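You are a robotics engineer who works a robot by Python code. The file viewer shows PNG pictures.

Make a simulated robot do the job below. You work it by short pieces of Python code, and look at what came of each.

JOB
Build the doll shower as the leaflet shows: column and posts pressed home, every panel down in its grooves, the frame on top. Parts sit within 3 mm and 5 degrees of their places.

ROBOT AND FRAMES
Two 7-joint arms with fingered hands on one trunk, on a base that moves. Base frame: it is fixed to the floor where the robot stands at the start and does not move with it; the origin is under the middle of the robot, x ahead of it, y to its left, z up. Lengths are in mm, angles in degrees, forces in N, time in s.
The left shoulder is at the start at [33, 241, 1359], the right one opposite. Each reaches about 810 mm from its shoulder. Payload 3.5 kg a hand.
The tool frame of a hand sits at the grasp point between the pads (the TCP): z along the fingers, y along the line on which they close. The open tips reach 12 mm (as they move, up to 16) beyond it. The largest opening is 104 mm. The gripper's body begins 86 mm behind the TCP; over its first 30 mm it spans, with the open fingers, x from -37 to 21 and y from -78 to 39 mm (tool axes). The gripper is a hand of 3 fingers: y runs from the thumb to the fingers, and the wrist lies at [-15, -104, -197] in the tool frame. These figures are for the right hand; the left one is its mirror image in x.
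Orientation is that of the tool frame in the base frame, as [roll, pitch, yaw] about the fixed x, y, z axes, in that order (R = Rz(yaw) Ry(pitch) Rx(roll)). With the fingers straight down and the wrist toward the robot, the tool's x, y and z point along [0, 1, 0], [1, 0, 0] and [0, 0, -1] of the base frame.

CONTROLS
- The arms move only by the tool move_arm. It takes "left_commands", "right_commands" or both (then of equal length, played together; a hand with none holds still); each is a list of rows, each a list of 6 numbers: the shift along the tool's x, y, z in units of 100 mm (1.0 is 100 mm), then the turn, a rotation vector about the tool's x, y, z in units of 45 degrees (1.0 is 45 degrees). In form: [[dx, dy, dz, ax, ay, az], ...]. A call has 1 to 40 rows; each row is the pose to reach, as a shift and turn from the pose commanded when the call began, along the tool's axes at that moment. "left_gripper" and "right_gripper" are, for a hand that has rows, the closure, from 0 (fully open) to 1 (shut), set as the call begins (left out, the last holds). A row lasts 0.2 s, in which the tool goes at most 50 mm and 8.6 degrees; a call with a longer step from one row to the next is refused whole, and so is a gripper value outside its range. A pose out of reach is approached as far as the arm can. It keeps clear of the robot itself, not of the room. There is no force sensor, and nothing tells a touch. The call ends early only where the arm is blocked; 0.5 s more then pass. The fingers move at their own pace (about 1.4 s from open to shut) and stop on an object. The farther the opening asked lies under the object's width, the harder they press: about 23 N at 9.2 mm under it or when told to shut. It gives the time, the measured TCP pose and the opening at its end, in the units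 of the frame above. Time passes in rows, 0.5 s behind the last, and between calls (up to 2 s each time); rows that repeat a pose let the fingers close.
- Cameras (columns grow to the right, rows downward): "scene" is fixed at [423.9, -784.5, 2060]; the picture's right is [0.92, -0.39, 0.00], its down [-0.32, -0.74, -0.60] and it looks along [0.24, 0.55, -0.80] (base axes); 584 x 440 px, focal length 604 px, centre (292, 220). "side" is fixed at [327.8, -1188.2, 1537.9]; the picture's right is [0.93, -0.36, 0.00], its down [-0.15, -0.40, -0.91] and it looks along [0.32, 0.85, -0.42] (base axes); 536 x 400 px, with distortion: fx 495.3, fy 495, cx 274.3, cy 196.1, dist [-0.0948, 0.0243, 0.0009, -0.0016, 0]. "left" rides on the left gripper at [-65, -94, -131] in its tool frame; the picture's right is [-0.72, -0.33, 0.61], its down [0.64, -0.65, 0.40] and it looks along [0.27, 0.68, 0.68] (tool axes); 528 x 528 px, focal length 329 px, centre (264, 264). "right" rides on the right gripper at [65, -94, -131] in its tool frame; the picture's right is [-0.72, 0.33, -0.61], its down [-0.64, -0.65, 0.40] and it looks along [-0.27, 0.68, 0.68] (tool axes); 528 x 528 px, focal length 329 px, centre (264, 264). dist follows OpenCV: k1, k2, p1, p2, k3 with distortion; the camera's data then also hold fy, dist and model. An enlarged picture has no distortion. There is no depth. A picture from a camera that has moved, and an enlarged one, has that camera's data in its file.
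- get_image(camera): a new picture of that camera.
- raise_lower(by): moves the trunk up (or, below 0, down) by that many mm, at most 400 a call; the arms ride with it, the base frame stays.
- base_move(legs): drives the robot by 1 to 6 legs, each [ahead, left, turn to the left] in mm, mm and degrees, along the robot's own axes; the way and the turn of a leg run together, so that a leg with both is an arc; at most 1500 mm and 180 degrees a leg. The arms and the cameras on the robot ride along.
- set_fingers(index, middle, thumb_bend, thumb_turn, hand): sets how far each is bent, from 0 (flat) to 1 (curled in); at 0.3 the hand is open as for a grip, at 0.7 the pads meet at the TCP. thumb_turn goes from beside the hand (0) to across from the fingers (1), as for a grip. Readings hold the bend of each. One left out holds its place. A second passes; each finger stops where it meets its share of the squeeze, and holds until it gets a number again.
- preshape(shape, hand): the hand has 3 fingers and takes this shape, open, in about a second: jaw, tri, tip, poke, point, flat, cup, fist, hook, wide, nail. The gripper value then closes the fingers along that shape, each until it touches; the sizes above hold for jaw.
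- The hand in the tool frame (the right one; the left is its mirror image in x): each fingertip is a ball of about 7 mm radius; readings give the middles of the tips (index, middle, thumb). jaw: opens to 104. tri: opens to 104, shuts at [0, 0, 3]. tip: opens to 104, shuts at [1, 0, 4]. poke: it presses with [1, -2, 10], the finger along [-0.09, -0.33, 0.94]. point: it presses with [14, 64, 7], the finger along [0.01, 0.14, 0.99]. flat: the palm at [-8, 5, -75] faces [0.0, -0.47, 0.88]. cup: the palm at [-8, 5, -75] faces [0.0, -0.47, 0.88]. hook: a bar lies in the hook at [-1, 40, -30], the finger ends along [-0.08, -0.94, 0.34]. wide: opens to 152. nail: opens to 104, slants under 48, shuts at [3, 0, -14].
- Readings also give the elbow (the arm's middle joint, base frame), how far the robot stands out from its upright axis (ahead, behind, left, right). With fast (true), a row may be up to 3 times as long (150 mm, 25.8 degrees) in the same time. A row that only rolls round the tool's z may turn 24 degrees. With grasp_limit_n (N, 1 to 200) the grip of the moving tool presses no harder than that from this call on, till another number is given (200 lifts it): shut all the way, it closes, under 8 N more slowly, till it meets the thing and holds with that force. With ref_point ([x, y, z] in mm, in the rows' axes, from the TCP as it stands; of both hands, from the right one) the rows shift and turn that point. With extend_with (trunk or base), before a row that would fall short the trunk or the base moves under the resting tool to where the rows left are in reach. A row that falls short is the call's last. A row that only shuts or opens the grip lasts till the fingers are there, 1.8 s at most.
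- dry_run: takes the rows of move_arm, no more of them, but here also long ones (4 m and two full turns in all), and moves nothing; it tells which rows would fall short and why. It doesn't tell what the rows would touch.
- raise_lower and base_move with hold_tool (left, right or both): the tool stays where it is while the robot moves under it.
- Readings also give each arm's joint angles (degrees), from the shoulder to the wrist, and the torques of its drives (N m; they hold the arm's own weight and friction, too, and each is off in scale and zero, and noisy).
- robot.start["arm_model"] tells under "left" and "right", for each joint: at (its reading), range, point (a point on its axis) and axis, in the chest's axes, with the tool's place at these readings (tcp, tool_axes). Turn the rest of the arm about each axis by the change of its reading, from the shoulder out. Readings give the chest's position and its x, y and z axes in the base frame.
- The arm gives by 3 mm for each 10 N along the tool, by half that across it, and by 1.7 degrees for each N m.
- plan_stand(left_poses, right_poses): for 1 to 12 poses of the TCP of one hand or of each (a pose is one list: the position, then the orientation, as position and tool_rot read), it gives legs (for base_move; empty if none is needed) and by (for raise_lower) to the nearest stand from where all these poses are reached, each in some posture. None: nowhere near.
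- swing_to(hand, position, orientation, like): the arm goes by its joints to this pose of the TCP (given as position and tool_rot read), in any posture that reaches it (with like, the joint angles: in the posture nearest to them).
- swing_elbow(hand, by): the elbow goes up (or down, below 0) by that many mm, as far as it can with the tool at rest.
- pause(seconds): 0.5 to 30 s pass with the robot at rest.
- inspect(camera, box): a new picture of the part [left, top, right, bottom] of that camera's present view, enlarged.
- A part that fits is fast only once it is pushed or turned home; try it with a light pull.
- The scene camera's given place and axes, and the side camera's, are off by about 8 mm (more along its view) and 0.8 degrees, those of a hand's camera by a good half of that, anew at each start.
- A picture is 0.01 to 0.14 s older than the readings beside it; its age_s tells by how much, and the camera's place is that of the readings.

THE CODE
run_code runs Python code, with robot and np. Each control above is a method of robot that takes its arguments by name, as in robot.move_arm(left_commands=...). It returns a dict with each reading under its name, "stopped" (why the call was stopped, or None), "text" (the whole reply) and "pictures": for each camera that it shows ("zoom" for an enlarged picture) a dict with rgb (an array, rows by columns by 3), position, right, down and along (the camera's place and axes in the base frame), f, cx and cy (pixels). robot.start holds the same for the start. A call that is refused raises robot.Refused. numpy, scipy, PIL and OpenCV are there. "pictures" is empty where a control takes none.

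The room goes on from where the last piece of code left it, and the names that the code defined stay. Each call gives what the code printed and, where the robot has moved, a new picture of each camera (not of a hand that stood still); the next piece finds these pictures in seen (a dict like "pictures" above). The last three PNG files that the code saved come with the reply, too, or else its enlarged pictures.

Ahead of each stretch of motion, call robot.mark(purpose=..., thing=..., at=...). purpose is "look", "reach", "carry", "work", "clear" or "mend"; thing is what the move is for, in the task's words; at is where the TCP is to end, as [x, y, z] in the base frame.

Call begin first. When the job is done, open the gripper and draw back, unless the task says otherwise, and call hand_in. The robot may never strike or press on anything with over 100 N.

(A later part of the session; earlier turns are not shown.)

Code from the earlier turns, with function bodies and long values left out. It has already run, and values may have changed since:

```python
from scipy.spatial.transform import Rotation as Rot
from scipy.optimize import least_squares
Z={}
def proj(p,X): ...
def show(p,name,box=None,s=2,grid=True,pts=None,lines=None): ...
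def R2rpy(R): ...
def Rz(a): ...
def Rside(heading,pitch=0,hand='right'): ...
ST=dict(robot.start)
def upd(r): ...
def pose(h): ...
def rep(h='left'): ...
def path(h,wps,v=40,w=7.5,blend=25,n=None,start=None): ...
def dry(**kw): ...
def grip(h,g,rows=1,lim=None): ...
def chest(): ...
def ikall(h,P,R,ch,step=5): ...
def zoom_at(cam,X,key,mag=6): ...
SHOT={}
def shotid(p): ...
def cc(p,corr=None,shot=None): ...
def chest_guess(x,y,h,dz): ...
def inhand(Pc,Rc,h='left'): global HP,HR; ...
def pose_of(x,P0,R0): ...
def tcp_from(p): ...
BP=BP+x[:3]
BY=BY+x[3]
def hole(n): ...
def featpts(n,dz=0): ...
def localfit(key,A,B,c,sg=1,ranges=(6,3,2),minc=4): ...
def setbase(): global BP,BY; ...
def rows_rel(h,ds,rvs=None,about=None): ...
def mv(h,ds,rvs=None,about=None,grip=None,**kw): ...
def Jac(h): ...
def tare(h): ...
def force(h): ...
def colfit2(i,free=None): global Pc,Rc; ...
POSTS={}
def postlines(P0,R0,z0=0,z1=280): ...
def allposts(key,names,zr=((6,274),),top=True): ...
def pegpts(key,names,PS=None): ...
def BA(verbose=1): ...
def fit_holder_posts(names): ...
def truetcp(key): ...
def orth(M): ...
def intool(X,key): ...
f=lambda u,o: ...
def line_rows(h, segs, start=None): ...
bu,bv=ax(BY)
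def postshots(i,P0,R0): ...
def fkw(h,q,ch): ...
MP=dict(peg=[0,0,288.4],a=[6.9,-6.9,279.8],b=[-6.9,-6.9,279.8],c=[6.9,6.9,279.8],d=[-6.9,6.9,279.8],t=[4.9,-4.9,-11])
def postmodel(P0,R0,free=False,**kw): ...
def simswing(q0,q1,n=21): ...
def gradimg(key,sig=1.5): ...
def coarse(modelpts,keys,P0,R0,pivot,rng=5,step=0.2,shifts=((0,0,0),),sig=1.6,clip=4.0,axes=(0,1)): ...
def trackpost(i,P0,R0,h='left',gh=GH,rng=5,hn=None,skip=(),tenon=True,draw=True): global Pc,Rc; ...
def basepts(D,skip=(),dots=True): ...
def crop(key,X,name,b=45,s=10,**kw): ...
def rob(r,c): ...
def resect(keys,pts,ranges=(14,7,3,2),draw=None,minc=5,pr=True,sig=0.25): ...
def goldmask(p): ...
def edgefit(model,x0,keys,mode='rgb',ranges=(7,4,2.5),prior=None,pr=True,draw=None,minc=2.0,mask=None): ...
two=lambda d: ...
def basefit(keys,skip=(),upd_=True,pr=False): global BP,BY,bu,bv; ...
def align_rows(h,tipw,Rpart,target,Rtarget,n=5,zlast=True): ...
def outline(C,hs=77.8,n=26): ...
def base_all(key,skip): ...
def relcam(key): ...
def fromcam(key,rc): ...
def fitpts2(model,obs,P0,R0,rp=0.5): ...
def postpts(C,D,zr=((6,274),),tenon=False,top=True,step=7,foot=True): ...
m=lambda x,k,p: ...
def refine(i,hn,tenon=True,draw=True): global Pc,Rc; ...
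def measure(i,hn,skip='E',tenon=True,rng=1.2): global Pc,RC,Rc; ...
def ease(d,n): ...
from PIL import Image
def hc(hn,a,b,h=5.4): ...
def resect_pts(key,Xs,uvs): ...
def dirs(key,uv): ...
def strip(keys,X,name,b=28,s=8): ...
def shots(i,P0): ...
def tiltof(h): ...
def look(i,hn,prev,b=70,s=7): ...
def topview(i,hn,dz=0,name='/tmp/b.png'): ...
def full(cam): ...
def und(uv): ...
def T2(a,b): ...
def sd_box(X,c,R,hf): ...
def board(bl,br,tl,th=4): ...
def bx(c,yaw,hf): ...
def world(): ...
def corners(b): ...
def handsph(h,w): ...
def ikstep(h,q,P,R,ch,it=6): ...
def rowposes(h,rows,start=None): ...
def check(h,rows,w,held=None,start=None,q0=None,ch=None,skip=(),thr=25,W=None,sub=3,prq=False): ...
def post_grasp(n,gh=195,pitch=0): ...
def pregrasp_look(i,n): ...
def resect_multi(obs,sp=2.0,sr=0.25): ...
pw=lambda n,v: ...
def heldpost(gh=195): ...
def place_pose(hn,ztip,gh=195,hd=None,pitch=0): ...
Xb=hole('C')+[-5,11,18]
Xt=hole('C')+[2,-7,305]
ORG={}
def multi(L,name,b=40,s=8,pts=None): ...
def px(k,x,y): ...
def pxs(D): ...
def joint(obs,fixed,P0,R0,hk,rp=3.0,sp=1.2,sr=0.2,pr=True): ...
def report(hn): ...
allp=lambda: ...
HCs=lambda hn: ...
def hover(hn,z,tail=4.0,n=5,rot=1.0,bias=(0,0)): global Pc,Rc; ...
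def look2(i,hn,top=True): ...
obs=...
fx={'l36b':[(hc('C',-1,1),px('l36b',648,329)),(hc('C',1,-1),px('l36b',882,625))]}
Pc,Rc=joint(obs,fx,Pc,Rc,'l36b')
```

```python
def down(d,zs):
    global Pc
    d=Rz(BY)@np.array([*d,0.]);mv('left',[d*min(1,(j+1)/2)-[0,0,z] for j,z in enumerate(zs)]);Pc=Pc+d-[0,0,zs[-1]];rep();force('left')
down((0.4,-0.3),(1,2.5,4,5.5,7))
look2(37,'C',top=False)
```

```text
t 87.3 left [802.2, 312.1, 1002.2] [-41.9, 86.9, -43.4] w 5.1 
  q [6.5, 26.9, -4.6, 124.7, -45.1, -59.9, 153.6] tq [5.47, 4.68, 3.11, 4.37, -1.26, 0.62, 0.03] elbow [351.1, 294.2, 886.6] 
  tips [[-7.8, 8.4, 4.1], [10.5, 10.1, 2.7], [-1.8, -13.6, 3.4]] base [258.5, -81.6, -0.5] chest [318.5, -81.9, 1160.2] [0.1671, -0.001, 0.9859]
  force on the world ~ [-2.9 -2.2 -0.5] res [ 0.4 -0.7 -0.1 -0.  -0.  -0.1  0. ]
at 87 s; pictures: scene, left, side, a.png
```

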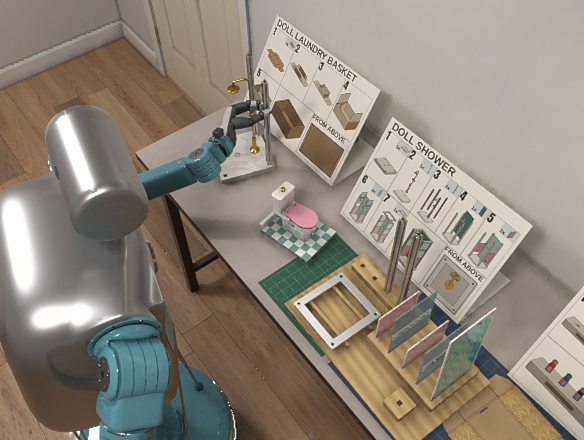

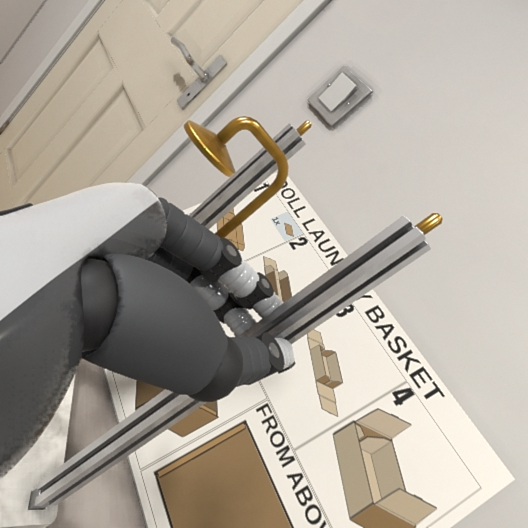

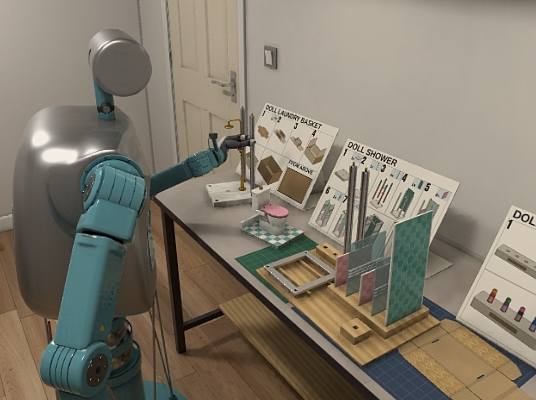

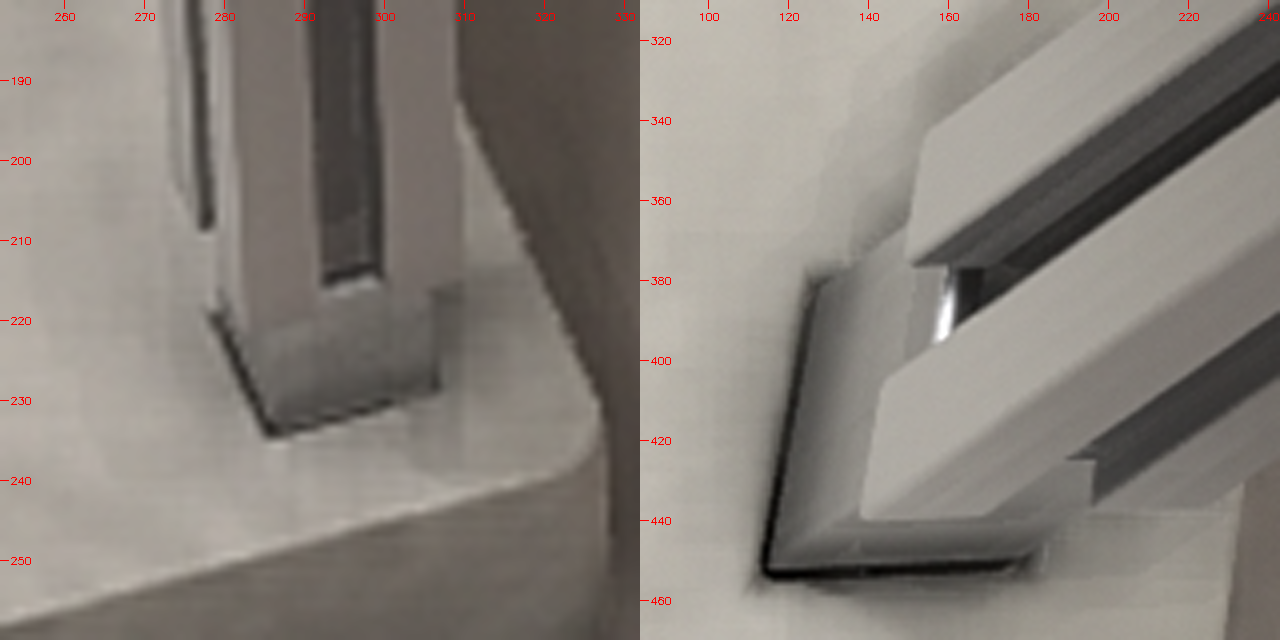

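```python
tare('left');robot.mark(purpose='work',thing='post',at=[802,312,992])
mv('left',[[0,0,-z] for z in (2,5,8,11,14,17,19,20)]);rep();force('left')
Pc=hole('C');Rc=Rz(BY);look2(38,'C',top=False);topview(38,'C')
```

```text
t 89.3 left [802.7, 312.4, 991.5] [-21.3, 86.4, -22.3] w 4.3 
  q [5.2, 21.7, -2.4, 122.5, -49.5, -54.5, 153.6] tq [-1.71, 1.2, -1.25, -1.62, 2.6, -1.37, -0.61] elbow [348.5, 272.8, 875.1] 
  tips [[-1.8, 9.1, 3.9], [10.2, 9.7, 4.4], [-2.0, -13.2, 3.2]] base [258.5, -81.6, -0.5] chest [317.9, -82.9, 1159.7] [0.1658, -0.0018, 0.9862]
  force on the world ~ [  0.3  -2.9 -18.5] res [ 1.3 -0.2  0.3  1.3  1.1 -0.5  0. ]
at 89 s; pictures: scene, left, side, a.png, b.png
```

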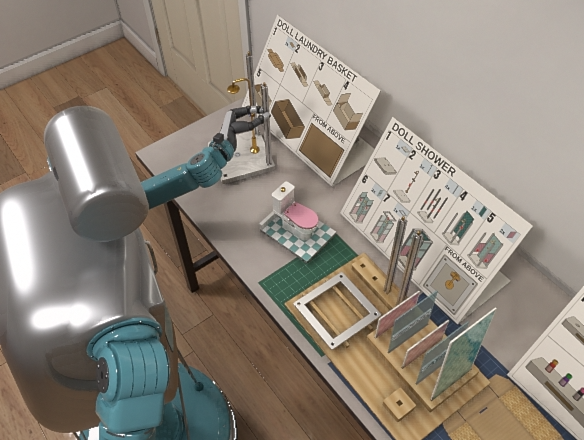

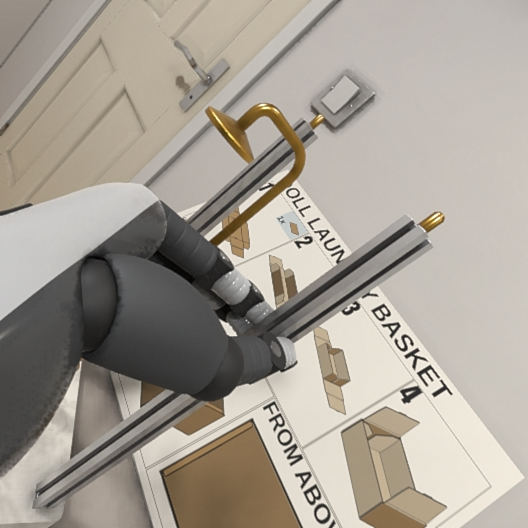

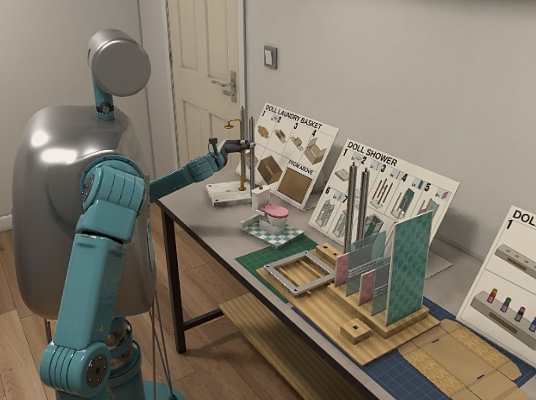

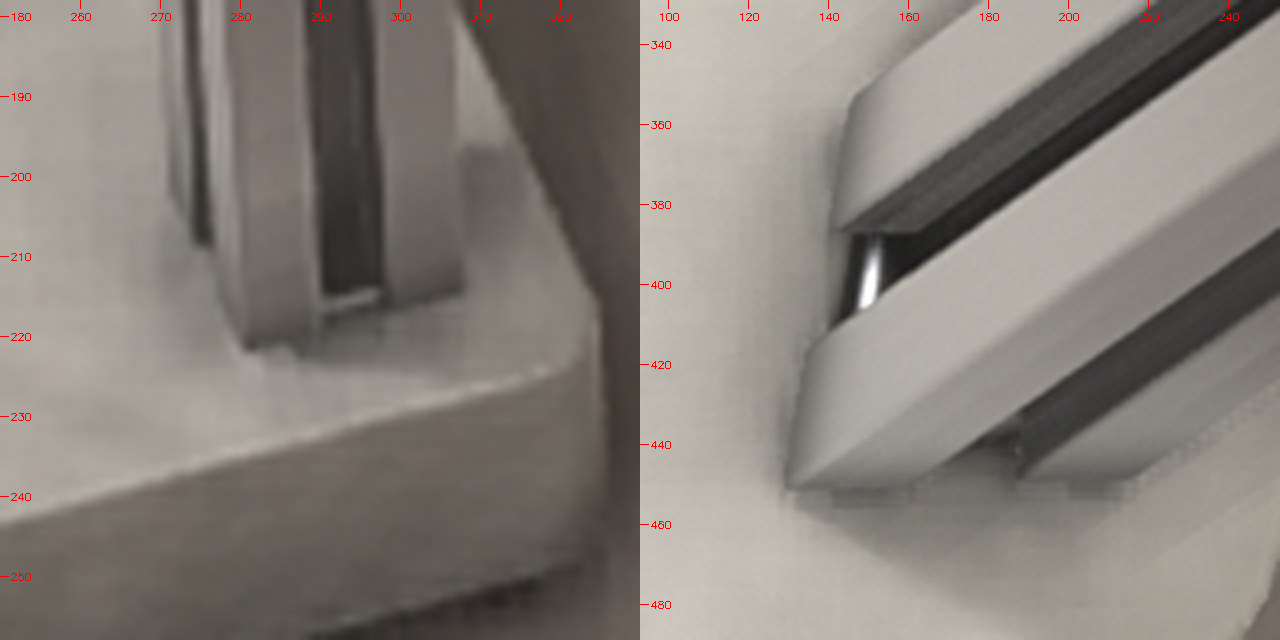

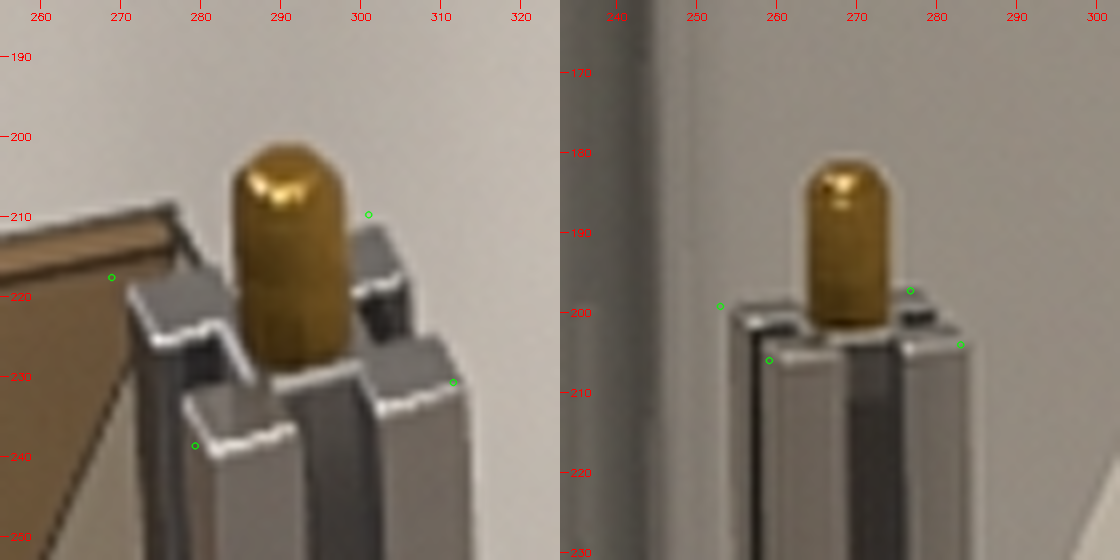

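```python
mv('left',[[0,0,z] for z in (3,7,10.5,12.5)]);rep();force('left')
look2(39,'C',top=False)
zoom_at('scene',BP,'sc39c',6);zoom_at('side',BP,'sd39c',6);basefit(['sc39c','sd39c'],'EBC',upd_=False)
```

```text
t 90.5 left [802.1, 313.0, 992.2] [-43.8, 87.0, -44.7] w 4.0 
  q [5.7, 22.0, -2.3, 123.7, -46.9, -56.2, 151.1] tq [8.99, 4.89, 3.68, 6.62, -1.95, 1.47, 0.2] elbow [350.8, 273.0, 875.2] 
  tips [[-4.6, 9.5, 5.4], [10.2, 9.7, 4.4], [0.1, -12.7, 3.5]] base [258.5, -81.6, -0.5] chest [318.8, -82.4, 1159.2] [0.1676, -0.0006, 0.9859]
  force on the world ~ [ 2.4 -0.4  5.8] res [ 0.4 -0.7 -0.1 -0.  -0.  -0.1 -0. ]
base shift [ 0.51 -0.01  0.    0.41]
at 91 s; pictures: scene, side, a.png
```

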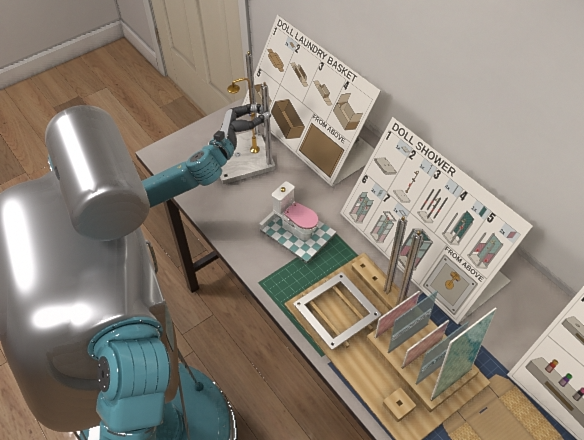

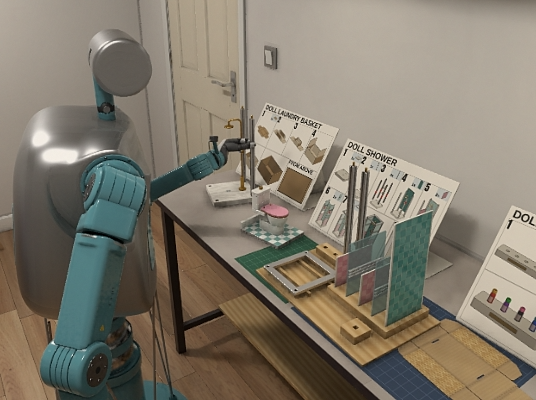

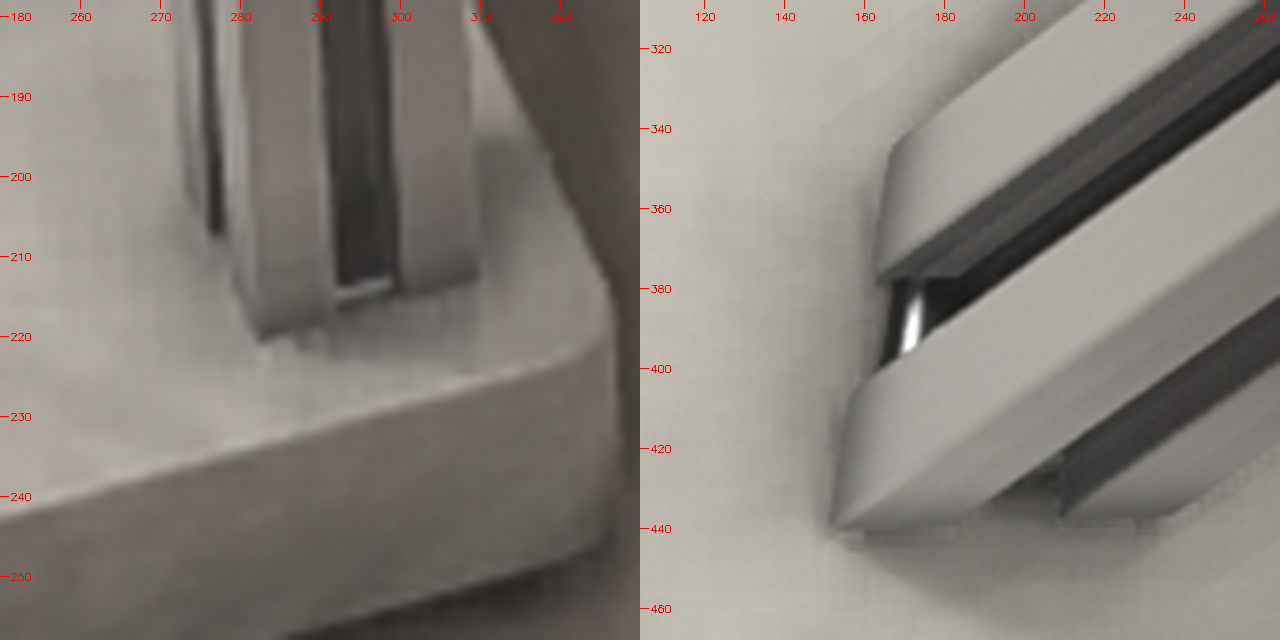

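```python
PLACED=['B','C']
Pn,Rn=pose('left');Pg,Rg=post_grasp('P3',195);ug=Rg[:,2];st=(Pn-[0,0,3],Rn)
def reach_segs(st): return [([(st[0]-bu*42,st[1]),(np.array([768,235,1010]),Rside(-18,0,'left')),(np.array([815,80,1035]),Rside(-52,0,'left')),(Pg-ug*95+[0,0,12],Rg),(Pg-ug*27,Rg)],dict(v=42,w=7,blend=20))]
rows=line_rows('left',reach_segs(st),start=st)
q=check('left',rows,31,start=st,prq=True,thr=35)
rows2=path('left',[(Pg,Rg)],start=(Pg-ug*27,Rg));check('left',rows2,31,start=(Pg-ug*27,Rg),q0=q,thr=35)
r=dry(left=rows)
```

```text
3 [763. 293. 995.] [ -4.  25.  -1. 133. -45. -55. 151.] el [304. 283. 882.] err 0.0
    6 [ 778.  203. 1015.] [  0.  33.  -8. 137. -32. -50. 145.] el [326. 318. 899.] err 0.0
    9 [ 805.  114. 1029.] [ 14.  39. -19. 132. -17. -42. 142.] el [384. 341. 918.] err 0.0
    12 [ 843.   14. 1028.] [ 33.  36. -35. 118.  -4. -31. 136.] el [463. 321. 932.] err 0.0
    15 [ 888.  -94. 1016.] [ 52.  26. -52.  95.   6. -16. 131.] el [544. 269. 961.] err 0.0
    18 [ 905. -161. 1005.] [ 55.  14. -53.  82.   2. -14. 129.] el [563. 205. 957.] err 0.0
check 18 rows: postC/finger 7@1, valve/finger 10@1, postC/thumb 11@1, rod/finger 14@1, P3/thumb 18@18, P3/finger 19@18, tank/fore 27@16, tank/wrist 33@15, head2/finger 35@1 | q end [ 55.  14. -53.  82.   2. -14. 129.] err 0.0
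check 2 rows: P3/thumb 8@2, P3/finger 10@2, tank/fore 30@1, P4/thumb 34@2, P4/finger 34@2 | q end [ 56.   9. -53.  77.   1. -14. 129.] err 0.0
dry: every row is in reach
left fingertips at the last pose, as now bent (base frame): [[914.0, -165.0, 1018.0], [915.0, -164.0, 1003.0], [892.0, -168.0, 1013.0]]
at 91 s; pictures: scene, side
```

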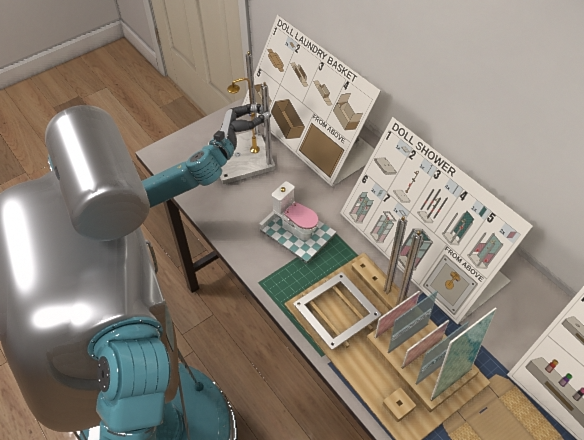

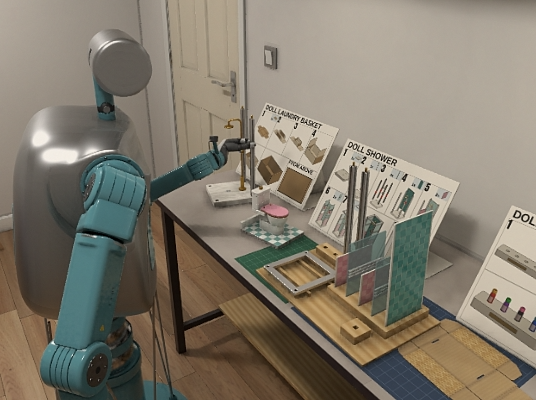

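```python
mv('left',[[0,0,-1.5],[0,0,-3]]);force('left')
robot.mark(purpose='clear',thing='post',at=[760,315,991])
grip('left',0.67)
robot.mark(purpose='reach',thing='post',at=[float(v) for v in Pg])
rows=line_rows('left',reach_segs(pose('left')))
upd(robot.move_arm(left_commands=rows));rep()
def pregrasp_look(i,n):
    P0,R0=POSTS[n]
    zoom_at('left',P0+[0,0,270],f'l{i}',3);zoom_at('left',P0+[0,0,10],f'l{i}b',3)
    pts=[pw(n,v) for v in [(6.9,6.9,279.8),(-6.9,-6.9,279.8),(-6.9,6.9,279.8),(-7,7,0),(7,7,0)]]
    multi([(f'l{i}',P0+[0,0,280]),(f'l{i}b',P0+[0,0,3])],'/tmp/a.png',pts=pts)
pregrasp_look(40,'P3')
```

```text
force on the world ~ [0.3 0.2 4.1] res [-0.2 -0.3  0.  -0.2 -0.2  0.1 -0. ]
t 96.9 left [903.9, -164.6, 1006.5] [88.8, 89.9, 11.5] w 33.0 
  q [54.0, 13.0, -52.5, 82.2, 4.0, -14.3, 126.9] tq [12.66, -1.58, 5.17, 4.29, -0.35, 0.68, -0.04] elbow [561.1, 203.4, 953.5] 
  tips [[-6.7, 24.9, 4.3], [11.0, 24.2, 3.8], [0.0, -25.4, 2.3]] base [258.5, -81.6, -0.5] chest [318.4, -82.8, 1159.3] [0.1671, -0.001, 0.9859]
at 97 s; pictures: scene, left, side, a.png
```

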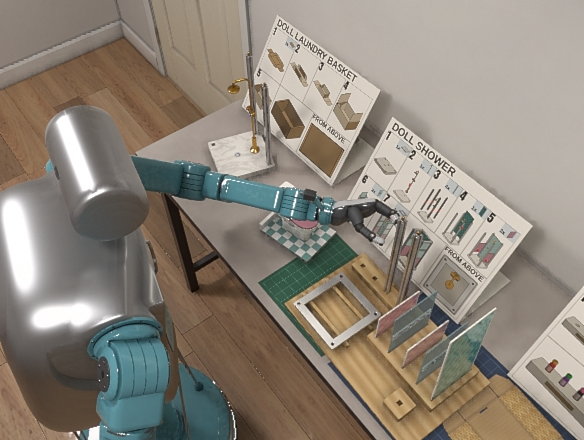

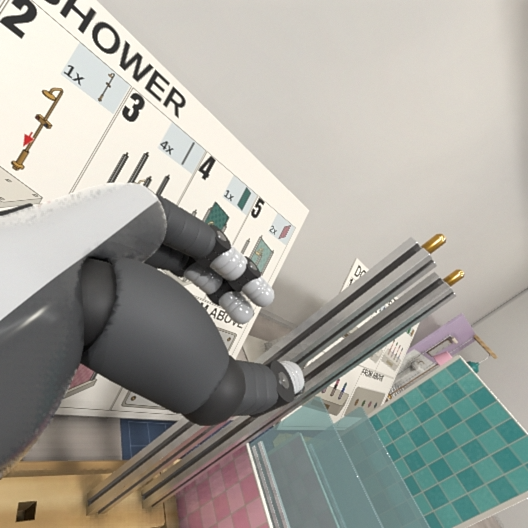

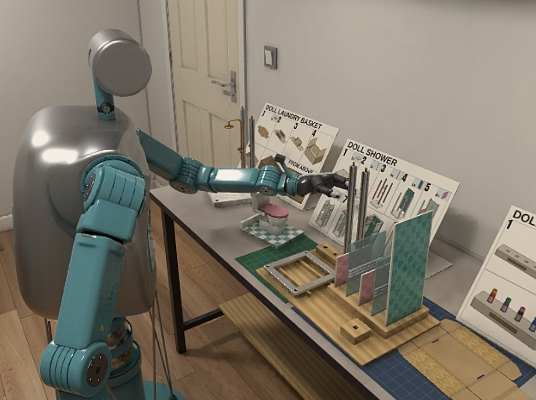

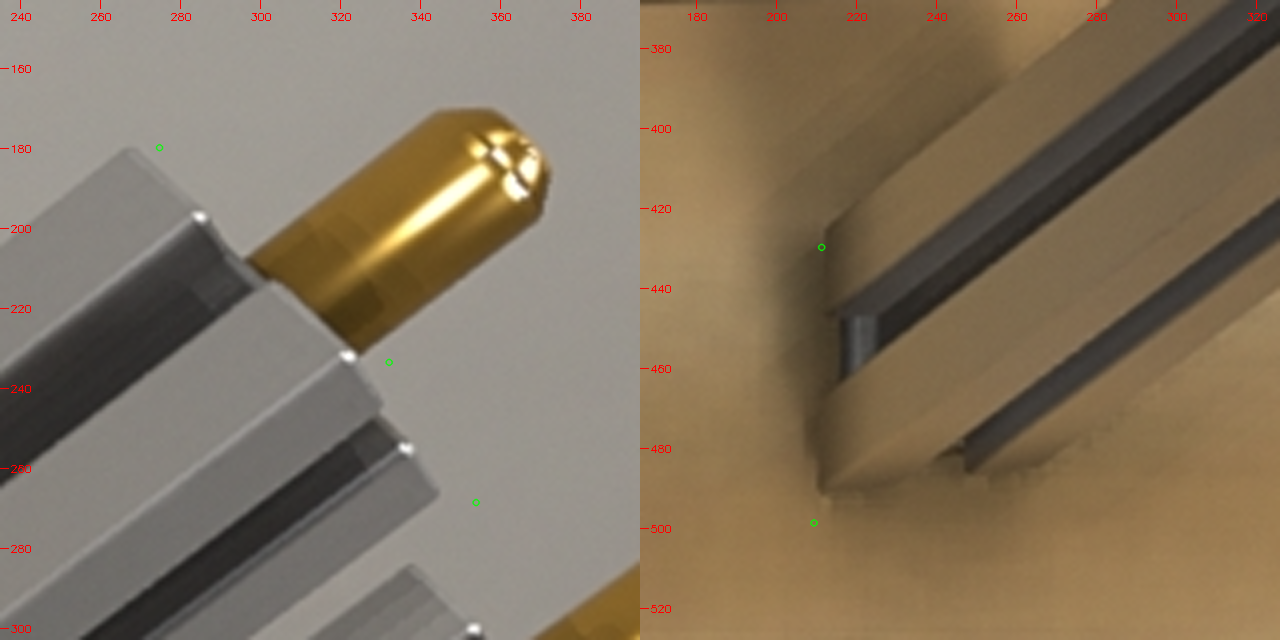

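```python
resect_multi({'l40':[(pw('P3',(6.9,6.9,279.8)),px('l40',131,146)),(pw('P3',(-6.9,6.9,279.8)),px('l40',351,355)),(pw('P3',(-6.9,-6.9,279.8)),px('l40',440,493)),(pw('P4',(6.9,6.9,279.8)),px('l40',413,564))],
              'l40b':[(pw('P3',(-7,7,0)),px('l40b',820,494)),(pw('P3',(7,7,0)),px('l40b',826,230))]})
Pt,Rt=truetcp('l40');P,R=pose('left');print('true-read',Pt-P,np.degrees(Rot.from_matrix(Rt@R.T).as_rotvec()))
Pg=POSTS['P3'][0]+POSTS['P3'][1]@[0,0,195]-Rg@np.array([0,-3.2,3.3])
d=(Pg-Pt);rv=np.degrees(Rot.from_matrix(Rg@Rt.T).as_rotvec());print('to go',Rg.T@d,rv)
assert abs((Rg.T@d)[1])<4 and abs((Rg.T@d)[2]-27)<6
s=[0.15,0.45,0.75,0.93,1]
mv('left',[d*a for a in s],[rv*a for a in s])
grip('left',1.0);rep()
TRAYP=['P4']
zoom_at('scene',BP,'sc41c',6);zoom_at('side',BP,'sd41c',6);basefit(['sc41c','sd41c'],'EBC');print(BP,BY)
P0,R0=pose('left');Ph,Rh=place_pose('A',13)
def carry_segs(): return [([(P0+[0,0,19],R0)],dict(v=7,w=7)),
      ([(P0+[0,0,45]-ug*4,R0),(np.array([872,-70,1115]),Rside(-72,0,'left')),(np.array([815,60,1165]),Rside(-62,0,'left')),(np.array([735,190,1160]),Rside(-55,0,'left')),(np.array([690,330,1090]),Rside(-38,0,'left')),(Ph-bv*15+[0,0,30],Rside(BY-3,0,'left')),(Ph+[0,0,8],Rh)],dict(v=36,w=6,blend=22)),
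      ([(Ph,Rh)],dict(v=5))]
rows=line_rows('left',carry_segs())
check('left',rows,5,held=heldpost(),prq=True,thr=40)
r=dry(left=rows)
```

```text
resect [ 0.93  0.44 -1.53  0.06 -0.1  -0.01] [-0.11 -0.09  0.13  0.05  0.13  0.13 -0.17 -0.09 -0.06  0.35  0.09 -0.36]
true-read [-1.04  1.84 -0.67] [-0.04 -0.05  0.46]
to go [ 0.91  0.99 25.6 ] [ 0.02  0.14 -0.21]
t 100.0 left [910.4, -188.0, 1003.9] [86.0, 90.0, 8.7] w 3.9 
  q [55.7, 8.6, -53.5, 76.9, -0.6, -13.6, 130.6] tq [13.86, -2.47, 5.0, 4.37, -0.28, 0.76, -0.06] elbow [567.3, 178.3, 962.4] 
  tips [[-7.7, 6.7, 4.3], [12.0, 8.2, 4.0], [0.6, -14.9, 3.6]] base [258.5, -81.6, -0.5] chest [318.4, -82.9, 1159.3] [0.1671, -0.001, 0.9859]
base shift [ 0.31 -0.48 -0.    0.36]
[745.2  379.37 800.35] -3.064558137748211
    3 [ 910. -188. 1013.] [ 57.   9. -54.  78.   1. -15. 131.] el [573. 182. 964.] err 0.0
    6 [ 910. -186. 1029.] [ 59.  11. -55.  80.   2. -17. 131.] el [578. 188. 972.] err 0.0
    9 [ 890. -126. 1083.] [ 60.  22. -53.  98.   8. -28. 133.] el [574. 249. 987.] err 0.0
    12 [ 858.  -38. 1127.] [ 59.  37. -48. 116.  13. -37. 136.] el [ 544.  323. 1006.] err 0.0
    15 [ 818.   51. 1160.] [ 54.  54. -38. 130.  17. -43. 142.] el [ 490.  391. 1034.] err 0.0
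    18 [ 766.  139. 1162.] [ 26.  80. -14. 140.   9. -33. 164.] el [ 384.  453. 1108.] err 0.1
    21 [ 723.  227. 1141.] [-34.  63.  47. 143.  25. -25. 141.] el [ 275.  437. 1058.] err 0.0
    24 [ 695.  315. 1098.] [-45.  49.  53. 140.  24. -16. 134.] el [ 203.  400. 1036.] err 0.0
    27 [ 686.  378. 1072.] [-35.  37.  48. 139.  14. -26. 132.] el [194. 357. 981.] err 0.0
    30 [ 682.  435. 1046.] [-23.  27.  42. 137.  -1. -36. 131.] el [217. 312. 926.] err 0.0
    33 [ 682.  451. 1024.] [-20.  23.  40. 133.  -6. -34. 131.] el [225. 293. 910.] err 0.0
    35 [ 682.  451. 1020.] [-20.  22.  40. 133.  -7. -33. 130.] el [225. 290. 909.] err 0.0
check 35 rows: tray/held -7@1, table/held 17@1, plate/held 18@35, tank/held 28@18, head2/finger 28@27, P4/held 28@1, head2/held 30@28, P4/finger 30@1, P4/thumb 31@1, head/finger 33@27, head/held 34@27, tank/fore 35@1, head2/thumb 39@28 | q end [-20.  22.  40. 133.  -7. -33. 130.] err 0.0
dry: every row is in reach
left fingertips at the last pose, as now bent (base frame): [[688.0, 459.0, 1028.0], [688.0, 460.0, 1008.0], [686.0, 437.0, 1020.0]]
at 100 s; pictures: scene, left, side, 472_zoom.png, 473_zoom.png
```

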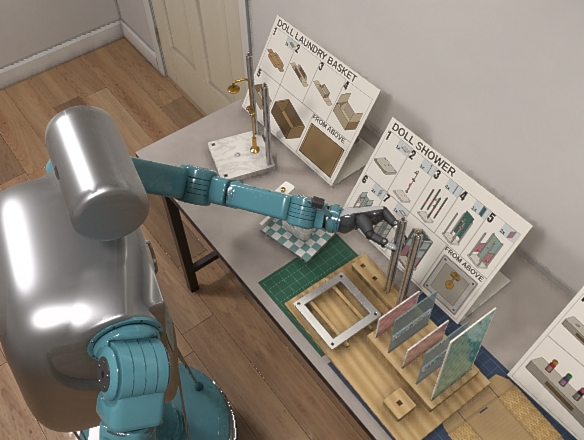

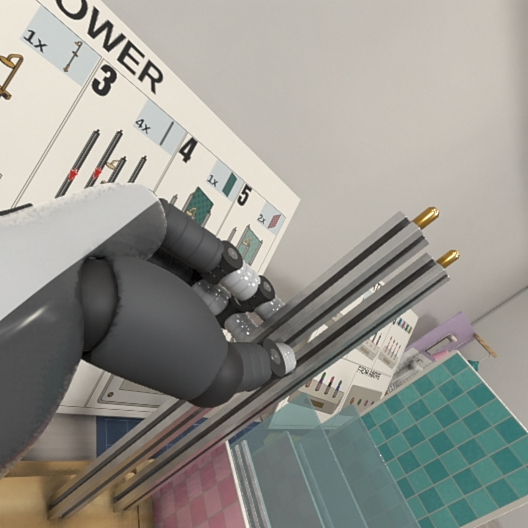

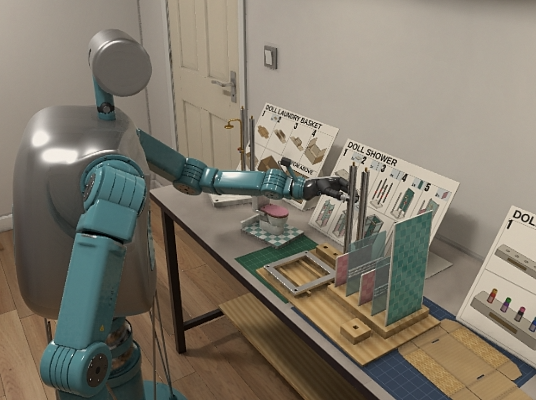

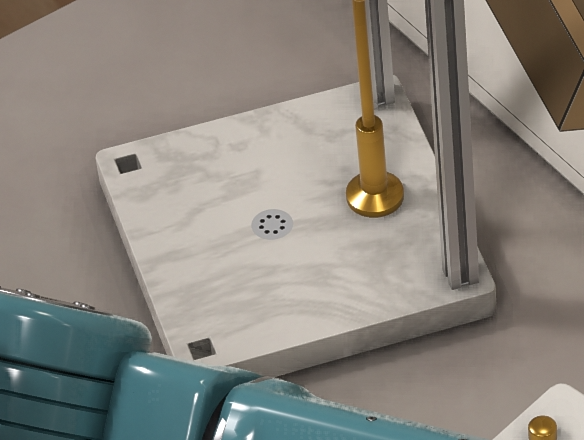

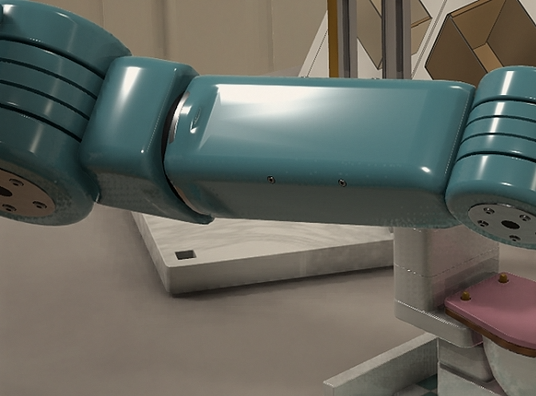

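```python
Ph,Rh=place_pose('A',13)
def carry_segs(): return [([(P0+[0,0,19],R0)],dict(v=7,w=7)),
      ([(P0+[0,0,45]-ug*4,R0),(np.array([885,-70,1095]),Rside(-72,0,'left')),(np.array([868,70,1100]),Rside(-62,0,'left')),(np.array([838,190,1075]),Rside(-56,0,'left')),(np.array([735,250,1050]),Rside(-54,0,'left')),(np.array([683,335,1045]),Rside(-36,0,'left')),(Ph-bv*15+[0,0,20],Rside(BY-3,0,'left')),(Ph+[0,0,8],Rh)],dict(v=36,w=6,blend=22)),
      ([(Ph,Rh)],dict(v=5))]
rows=line_rows('left',carry_segs())
check('left',rows,5,held=heldpost(),prq=True,thr=45)
r=dry(left=rows)
```

```text
3 [ 910. -188. 1013.] [ 57.   9. -54.  78.   1. -15. 131.] el [573. 182. 964.] err 0.0
    6 [ 910. -185. 1029.] [ 59.  11. -55.  80.   2. -17. 131.] el [578. 188. 972.] err 0.0
    9 [ 896. -120. 1075.] [ 60.  23. -53.  96.   8. -26. 133.] el [572. 251. 985.] err 0.0
    12 [ 879.  -22. 1097.] [ 56.  38. -47. 110.  11. -30. 136.] el [535. 324. 996.] err 0.0
    15 [ 865.   80. 1097.] [ 46.  52. -38. 117.  11. -28. 141.] el [ 478.  384. 1010.] err 0.0
    18 [ 839.  176. 1077.] [ 25.  65. -20. 120.   5. -19. 150.] el [ 404.  425. 1030.] err 0.0
    21 [ 761.  235. 1056.] [-21.  63.  21. 128.   1.  -9. 153.] el [ 299.  432. 1034.] err 0.0
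    24 [ 700.  307. 1047.] [-43.  48.  41. 134.  -1.  -8. 151.] el [ 206.  396. 1025.] err 0.0
    27 [ 682.  373. 1043.] [-40.  38.  44. 137.  -4. -20. 149.] el [181. 360. 995.] err 0.0
    30 [ 681.  431. 1038.] [-30.  33.  40. 136. -12. -35. 147.] el [201. 337. 955.] err 0.0
    33 [ 682.  451. 1024.] [-27.  30.  38. 133. -16. -36. 147.] el [210. 325. 939.] err 0.0
    35 [ 682.  451. 1020.] [-26.  30.  38. 133. -17. -35. 147.] el [210. 322. 937.] err 0.0
check 35 rows: tray/held -7@1, postC/palm 10@19, postC/finger 10@20, pegC/finger 16@20, pegC/palm 16@19, table/held 17@1, plate/held 18@35, head/finger 20@24, head2/finger 25@25, head/palm 27@22, P4/held 28@1, head2/palm 30@22, P4/finger 30@1, P4/thumb 31@1, bowl/held 32@14, head2/held 33@28, tank/fore 35@1, head/held 38@27, head2/thumb 38@29, neck/finger 39@24, neck/palm 43@22, tank/held 43@17, head/thumb 44@28 | q end [-26.  30.  38. 133. -17. -35. 147.] err 0.0
dry: every row is in reach
left fingertips at the last pose, as now bent (base frame): [[688.0, 459.0, 1028.0], [688.0, 460.0, 1008.0], [686.0, 437.0, 1020.0]]
at 100 s; pictures: scene, side
```

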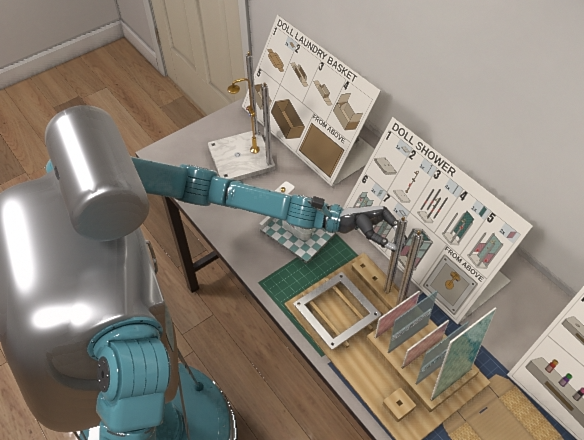

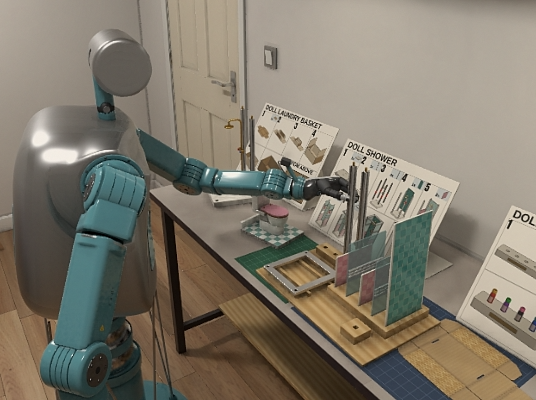

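```python
print(chest_guess(258.5,-81.6,-0.5,-200)[0],chest()[0])
for up in (70,100):
    ch=chest_guess(258.5,-81.6,-0.5,-200+up);ch=(ch[0]+chest()[0]-chest_guess(258.5,-81.6,-0.5,-200)[0],ch[1])
    st=(P0+[0,0,19+up],R0);q0,_=ikstep('left',ST['left_joint angles'],*st,ch,20);print(up,q0.round(0))
    segs=[([(np.array([868,-30,1110]),Rside(-60,0,'left')),(np.array([858,110,1110]),Rside(-40,0,'left')),(np.array([820,190,1085]),Rside(-32,0,'left')),(np.array([725,250,1050]),Rside(-28,0,'left')),(np.array([683,335,1045]),Rside(-18,0,'left')),(Ph-bv*15+[0,0,20],Rside(BY-3,0,'left')),(Ph+[0,0,8],Rh)],dict(v=36,w=6,blend=22)),([(Ph,Rh)],dict(v=5))]
    rows=line_rows('left',segs,start=st)
    q=check('left',rows,5,held=heldpost(),prq=True,thr=45,start=st,q0=q0,ch=ch)
    Pg4,_=post_grasp('P4',195);s2=(Ph-[0,0,26],Rh);q,_=ikstep('left',q,*s2,ch,10)
    W=world();W['postA']=bx(hole('A')+[0,0,146],BY,[7,7,146])
    rows=line_rows('left',[([(s2[0]-bu*36,Rh),(np.array([648,380,1000]),Rside(-15,0,'left')),(np.array([720,230,1020]),Rside(-32,0,'left')),(np.array([815,60,1030]),Rside(-56,0,'left')),(Pg4-ug*95+[0,0,10],Rg),(Pg4,Rg)],dict(v=42,w=7,blend=20))],start=s2)
    q=check('left',rows,33,prq=True,thr=35,start=s2,q0=q,ch=ch,W=W)
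    PD,RD=place_pose('D',13);print('D',[(x[0].round(0).tolist(),round(x[1][2])) for x in ikall('left',PD,RD,ch,20) if x[0][5]<0])
```

```text
[ 321.8   -82.15 1160.  ] [ 318.4  -82.9 1159.3]
70 [ 58.   9. -56.  74.   3. -13. 132.]
    3 [ 894. -127. 1100.] [ 50.  16. -49.  90.  -2. -23. 132.] el [ 539.  220. 1023.] err 0.0
    6 [ 869.  -24. 1109.] [ 38.  26. -39. 109.  -8. -35. 135.] el [ 488.  274. 1001.] err 0.0
    9 [ 860.   81. 1110.] [ 28.  32. -28. 118. -16. -43. 139.] el [441. 303. 989.] err 0.0
    12 [ 825.  176. 1089.] [ 12.  37. -15. 125. -23. -44. 145.] el [374. 333. 985.] err 0.0
    15 [ 746.  237. 1058.] [-14.  37.   1. 133. -32. -36. 154.] el [267. 342. 993.] err 0.0
    18 [ 691.  323. 1046.] [-29.  29.  19. 134. -34. -28. 157.] el [ 193.  315. 1003.] err 0.0
    21 [ 681.  424. 1038.] [-27.  27.  29. 126. -31. -27. 156.] el [197. 306. 994.] err 0.0
    24 [ 682.  451. 1024.] [-23.  23.  30. 122. -33. -26. 154.] el [209. 291. 980.] err 0.0
    26 [ 682.  451. 1020.] [-23.  22.  30. 121. -33. -25. 153.] el [210. 286. 977.] err 0.0
check 26 rows: plate/held 18@26, head2/finger 31@20, P4/held 31@1, head2/held 32@20, P4/finger 32@1, P4/thumb 33@1, table/held 33@26, head/finger 34@19, bowl/held 36@8, head2/thumb 37@20, head/held 37@20, tank/held 40@11, head/thumb 41@20, postC/finger 41@14 | q end [-23.  22.  30. 121. -33. -25. 153.] err 0.0
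    3 [647. 417. 997.] [-29.  15.  32. 123. -35. -12. 154.] el [173. 250. 981.] err 0.0
    6 [ 684.  306. 1010.] [-29.  20.  19. 129. -34. -15. 151.] el [182. 273. 985.] err 0.0
    9 [ 737.  199. 1022.] [-16.  29.   1. 129. -31. -22. 146.] el [248. 306. 973.] err 0.0
    12 [ 796.   95. 1028.] [  7.  34. -20. 119. -22. -23. 143.] el [349. 318. 971.] err 0.0
    15 [ 846.  -14. 1024.] [ 28.  28. -37. 103. -16. -17. 140.] el [442. 284. 979.] err 0.0
    18 [ 893. -124. 1016.] [ 46.  15. -50.  77. -11.  -5. 139.] el [ 523.  215. 1007.] err 0.0
    21 [ 919. -223. 1006.] [ 52.  -6. -45.  50. -17.   3. 133.] el [ 546.  105. 1028.] err 0.0
    22 [ 921. -231. 1005.] [ 52.  -8. -44.  46. -18.   5. 132.] el [ 547.   94. 1033.] err 0.0
check 22 rows: P4/thumb 9@22, postA/thumb 9@1, postA/finger 10@2, P4/finger 11@22 | q end [ 52.  -8. -44.  46. -18.   5. 132.] err 0.0
D [([-22.0, 4.0, 15.0, 135.0, -48.0, -31.0, 146.0], 951), ([-26.0, 22.0, 7.0, 135.0, -57.0, -46.0, 164.0], 977), ([-3.0, 73.0, -42.0, 135.0, -50.0, -94.0, -161.0], 1119), ([69.0, 77.0, -120.0, 135.0, -41.0, -107.0, -147.0], 1170), ([-16.0, -12.0, 25.0, 135.0, -21.0, -20.0, 109.0], 944)]
100 [ 58.   8. -56.  71.   3. -12. 132.]
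    3 [ 894. -127. 1118.] [ 48.  15. -49.  87.  -3. -20. 132.] el [ 530.  214. 1052.] err 0.0
    6 [ 869.  -24. 1110.] [ 34.  24. -37. 104. -11. -29. 134.] el [ 470.  263. 1019.] err 0.0
    9 [ 860.   82. 1110.] [ 23.  28. -25. 113. -19. -37. 138.] el [ 422.  286. 1004.] err 0.0
    12 [ 824.  177. 1089.] [  8.  31. -13. 119. -26. -37. 143.] el [356. 306. 996.] err 0.0
    15 [ 746.  237. 1058.] [-14.  29.   2. 127. -34. -28. 150.] el [ 254.  307. 1001.] err 0.0
    18 [ 691.  323. 1046.] [-27.  23.  18. 128. -37. -21. 154.] el [ 191.  285. 1012.] err 0.0
    21 [ 681.  424. 1038.] [-24.  21.  28. 120. -35. -21. 155.] el [ 201.  280. 1005.] err 0.0
    24 [ 682.  451. 1024.] [-20.  18.  29. 116. -37. -20. 153.] el [215. 266. 993.] err 0.0
    26 [ 682.  451. 1020.] [-20.  17.  30. 115. -37. -18. 153.] el [216. 262. 990.] err 0.0
check 26 rows: plate/held 18@26, head2/finger 31@20, P4/held 31@1, head2/held 32@20, table/held 33@26, P4/finger 34@1, head/finger 34@19, bowl/held 36@8, head2/thumb 37@20, head/held 37@20, P4/thumb 38@1, tank/held 40@11, head/thumb 41@20, postC/finger 42@14 | q end [-20.  17.  30. 115. -37. -18. 153.] err 0.0
    3 [647. 417. 997.] [-26.  10.  32. 117. -40.  -6. 154.] el [182. 228. 994.] err 0.0
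    6 [ 684.  306. 1010.] [-27.  16.  19. 123. -39.  -9. 151.] el [ 184.  250. 1000.] err 0.0
    9 [ 737.  199. 1022.] [-16.  25.   1. 123. -36. -16. 148.] el [242. 284. 992.] err 0.0
    12 [ 796.   95. 1028.] [  5.  31. -19. 113. -28. -17. 146.] el [338. 303. 992.] err 0.0
    15 [ 846.  -14. 1024.] [ 25.  25. -36.  96. -23. -12. 144.] el [ 431.  270. 1001.] err 0.0
    18 [ 893. -124. 1016.] [ 43.  12. -47.  69. -21.   1. 144.] el [ 510.  196. 1029.] err 0.0
    21 [ 919. -223. 1006.] [ 51. -12. -35.  35. -25.  14. 131.] el [ 537.   76. 1068.] err 0.0
    22 [ 921. -231. 1005.] [ 53. -15. -32.  30. -25.  16. 128.] el [ 541.   63. 1078.] err 0.0
check 22 rows: P4/thumb 9@22, postA/thumb 9@1, postA/finger 10@2, P4/finger 11@22 | q end [ 53. -15. -32.  30. -25.  16. 128.] err 0.0
D [([-23.0, 4.0, 13.0, 128.0, -59.0, -29.0, 157.0], 980), ([-25.0, 22.0, 4.0, 128.0, -63.0, -45.0, 172.0], 1003), ([-19.0, 56.0, -21.0, 128.0, -58.0, -78.0, -168.0], 1085), ([3.0, 70.0, -51.0, 128.0, -52.0, -93.0, -157.0], 1133), ([59.0, 73.0, -114.0, 128.0, -42.0, -106.0, -145.0], 1179), ([-17.0, -12.0, 24.0, 128.0, -33.0, -15.0, 122.0], 973)]
at 100 s; pictures: none, as the robot has not moved
```

```python
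def carry_segs(): return [([(P0+[0,0,19],R0)],dict(v=7,w=7)),
      ([(P0+[0,0,45]-ug*4,R0),(np.array([880,-60,1098]),Rside(-66,0,'left')),(np.array([862,80,1100]),Rside(-48,0,'left')),(np.array([828,180,1065]),Rside(-42,0,'left')),(np.array([740,238,1035]),Rside(-43,0,'left')),(np.array([686,330,1035]),Rside(-30,0,'left')),(Ph-bv*15+[0,0,15],Rside(BY-3,0,'left')),(Ph+[0,0,8],Rh)],dict(v=36,w=6,blend=22)),
      ([(Ph,Rh)],dict(v=5))]
rows=line_rows('left',carry_segs())
check('left',rows,5,held=heldpost(),prq=True,thr=45)
r=dry(left=rows)
```

```text
3 [ 910. -188. 1013.] [ 57.   9. -54.  78.   1. -15. 131.] el [573. 182. 964.] err 0.0
    6 [ 910. -185. 1029.] [ 59.  11. -55.  80.   2. -17. 131.] el [578. 188. 971.] err 0.0
    9 [ 894. -119. 1075.] [ 57.  21. -51.  99.   4. -30. 133.] el [566. 243. 973.] err 0.0
    12 [ 875.  -20. 1098.] [ 50.  33. -42. 115.   2. -42. 137.] el [529. 302. 969.] err 0.0
    15 [ 859.   84. 1096.] [ 40.  43. -32. 125.  -4. -49. 142.] el [478. 350. 967.] err 0.0
    18 [ 824.  176. 1066.] [ 18.  55. -17. 130. -10. -41. 153.] el [395. 400. 983.] err 0.0
    21 [ 746.  237. 1038.] [-22.  54.  16. 137. -15. -25. 158.] el [276. 406. 995.] err 0.0
    24 [ 692.  323. 1035.] [-39.  41.  37. 139. -13. -20. 155.] el [193. 369. 996.] err 0.0
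    27 [ 683.  403. 1035.] [-35.  35.  39. 137. -15. -31. 153.] el [190. 347. 973.] err 0.0
    30 [ 682.  451. 1027.] [-29.  33.  38. 133. -19. -38. 152.] el [207. 337. 951.] err 0.0
    33 [ 682.  451. 1020.] [-28.  32.  37. 133. -20. -36. 152.] el [206. 332. 947.] err 0.0
check 33 rows: tray/held -7@1, table/held 17@1, plate/held 18@33, P4/held 28@1, head2/finger 29@26, P4/finger 30@1, bowl/held 30@14, head/finger 30@24, P4/thumb 31@1, head2/held 31@27, tank/fore 35@1, head/held 36@26, head2/thumb 36@27, tank/held 37@17, postC/finger 37@19, head/thumb 42@27, postC/palm 43@19, pegC/finger 44@19 | q end [-28.  32.  37. 133. -20. -36. 152.] err 0.0
dry: every row is in reach
left fingertips at the last pose, as now bent (base frame): [[688.0, 459.0, 1028.0], [688.0, 460.0, 1008.0], [686.0, 437.0, 1020.0]]
at 100 s; pictures: scene, side
```

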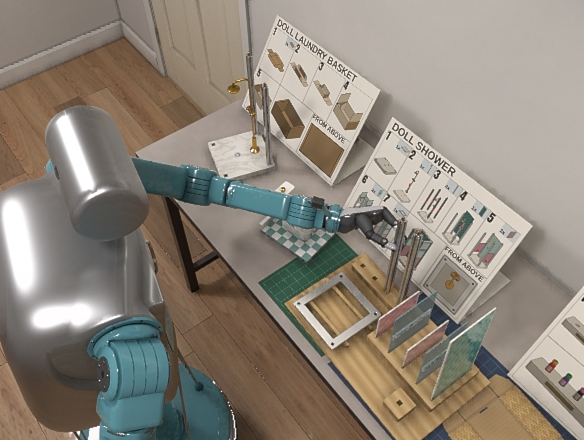

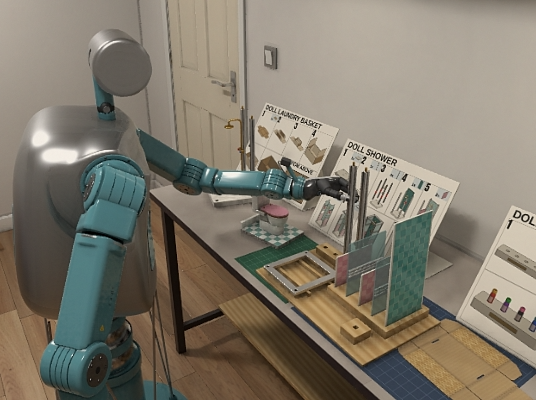

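```python
robot.mark(purpose='carry',thing='post',at=[float(v) for v in Ph-[0,0,25]])
upd(robot.move_arm(left_commands=rows));rep();tare('left')
zoom_at('scene',BP,'sc42c',6);zoom_at('side',BP,'sd42c',6);basefit(['sc42c','sd42c'],'EBCA');print(BP,BY)
Pc=hole('A')+[0,0,25];Rc=Rz(BY)
def look2(i,hn,top=True,b=40,s=8):
    X=Pc+Rc@[0,0,-7];Xt=Pc+Rc@[0,0,282]
    zoom_at('scene',X,f'sc{i}b',6);zoom_at('side',X,f'sd{i}b',6);zoom_at('left',X,f'l{i}b',4)
    zoom_at('scene',Xt,f'sc{i}',6);zoom_at('side',Xt,f'sd{i}',6);zoom_at('left',Xt,f'l{i}',3)
    Xm=(X+hole(hn))/2
    multi([(f'sc{i}b',Xm),(f'l{i}b',Xm)],'/tmp/a.png',b=b,s=s)
    if top: multi([(f'sc{i}',Xt),(f'sd{i}',Xt)],'/tmp/b.png',b=b,s=s);multi([(f'sd{i}b',Xm),(f'l{i}',Xt-[0,0,4])],'/tmp/c.png',b=b,s=s)
look2(42,'A',b=53,s=6)
```

```text
t 107.0 left [684.5, 451.6, 1021.3] [-60.4, 89.9, -63.6] w 3.2 
  q [-25.0, 28.5, 37.6, 132.2, -15.6, -34.6, 144.8] tq [0.87, 6.59, 4.58, 3.93, -0.8, 0.72, -0.03] elbow [214.6, 318.8, 934.6] 
  tips [[-5.9, 6.8, 4.1], [11.1, 8.1, 3.6], [0.6, -14.9, 3.6]] base [258.5, -81.6, -0.5] chest [318.3, -82.8, 1159.6] [0.1669, -0.001, 0.986]
base shift [ 0.02 -0.05 -0.    0.07]
[745.22 379.32 800.35] -2.996870756756586
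at 107 s; pictures: scene, left, side, a.png, b.png, c.png
```

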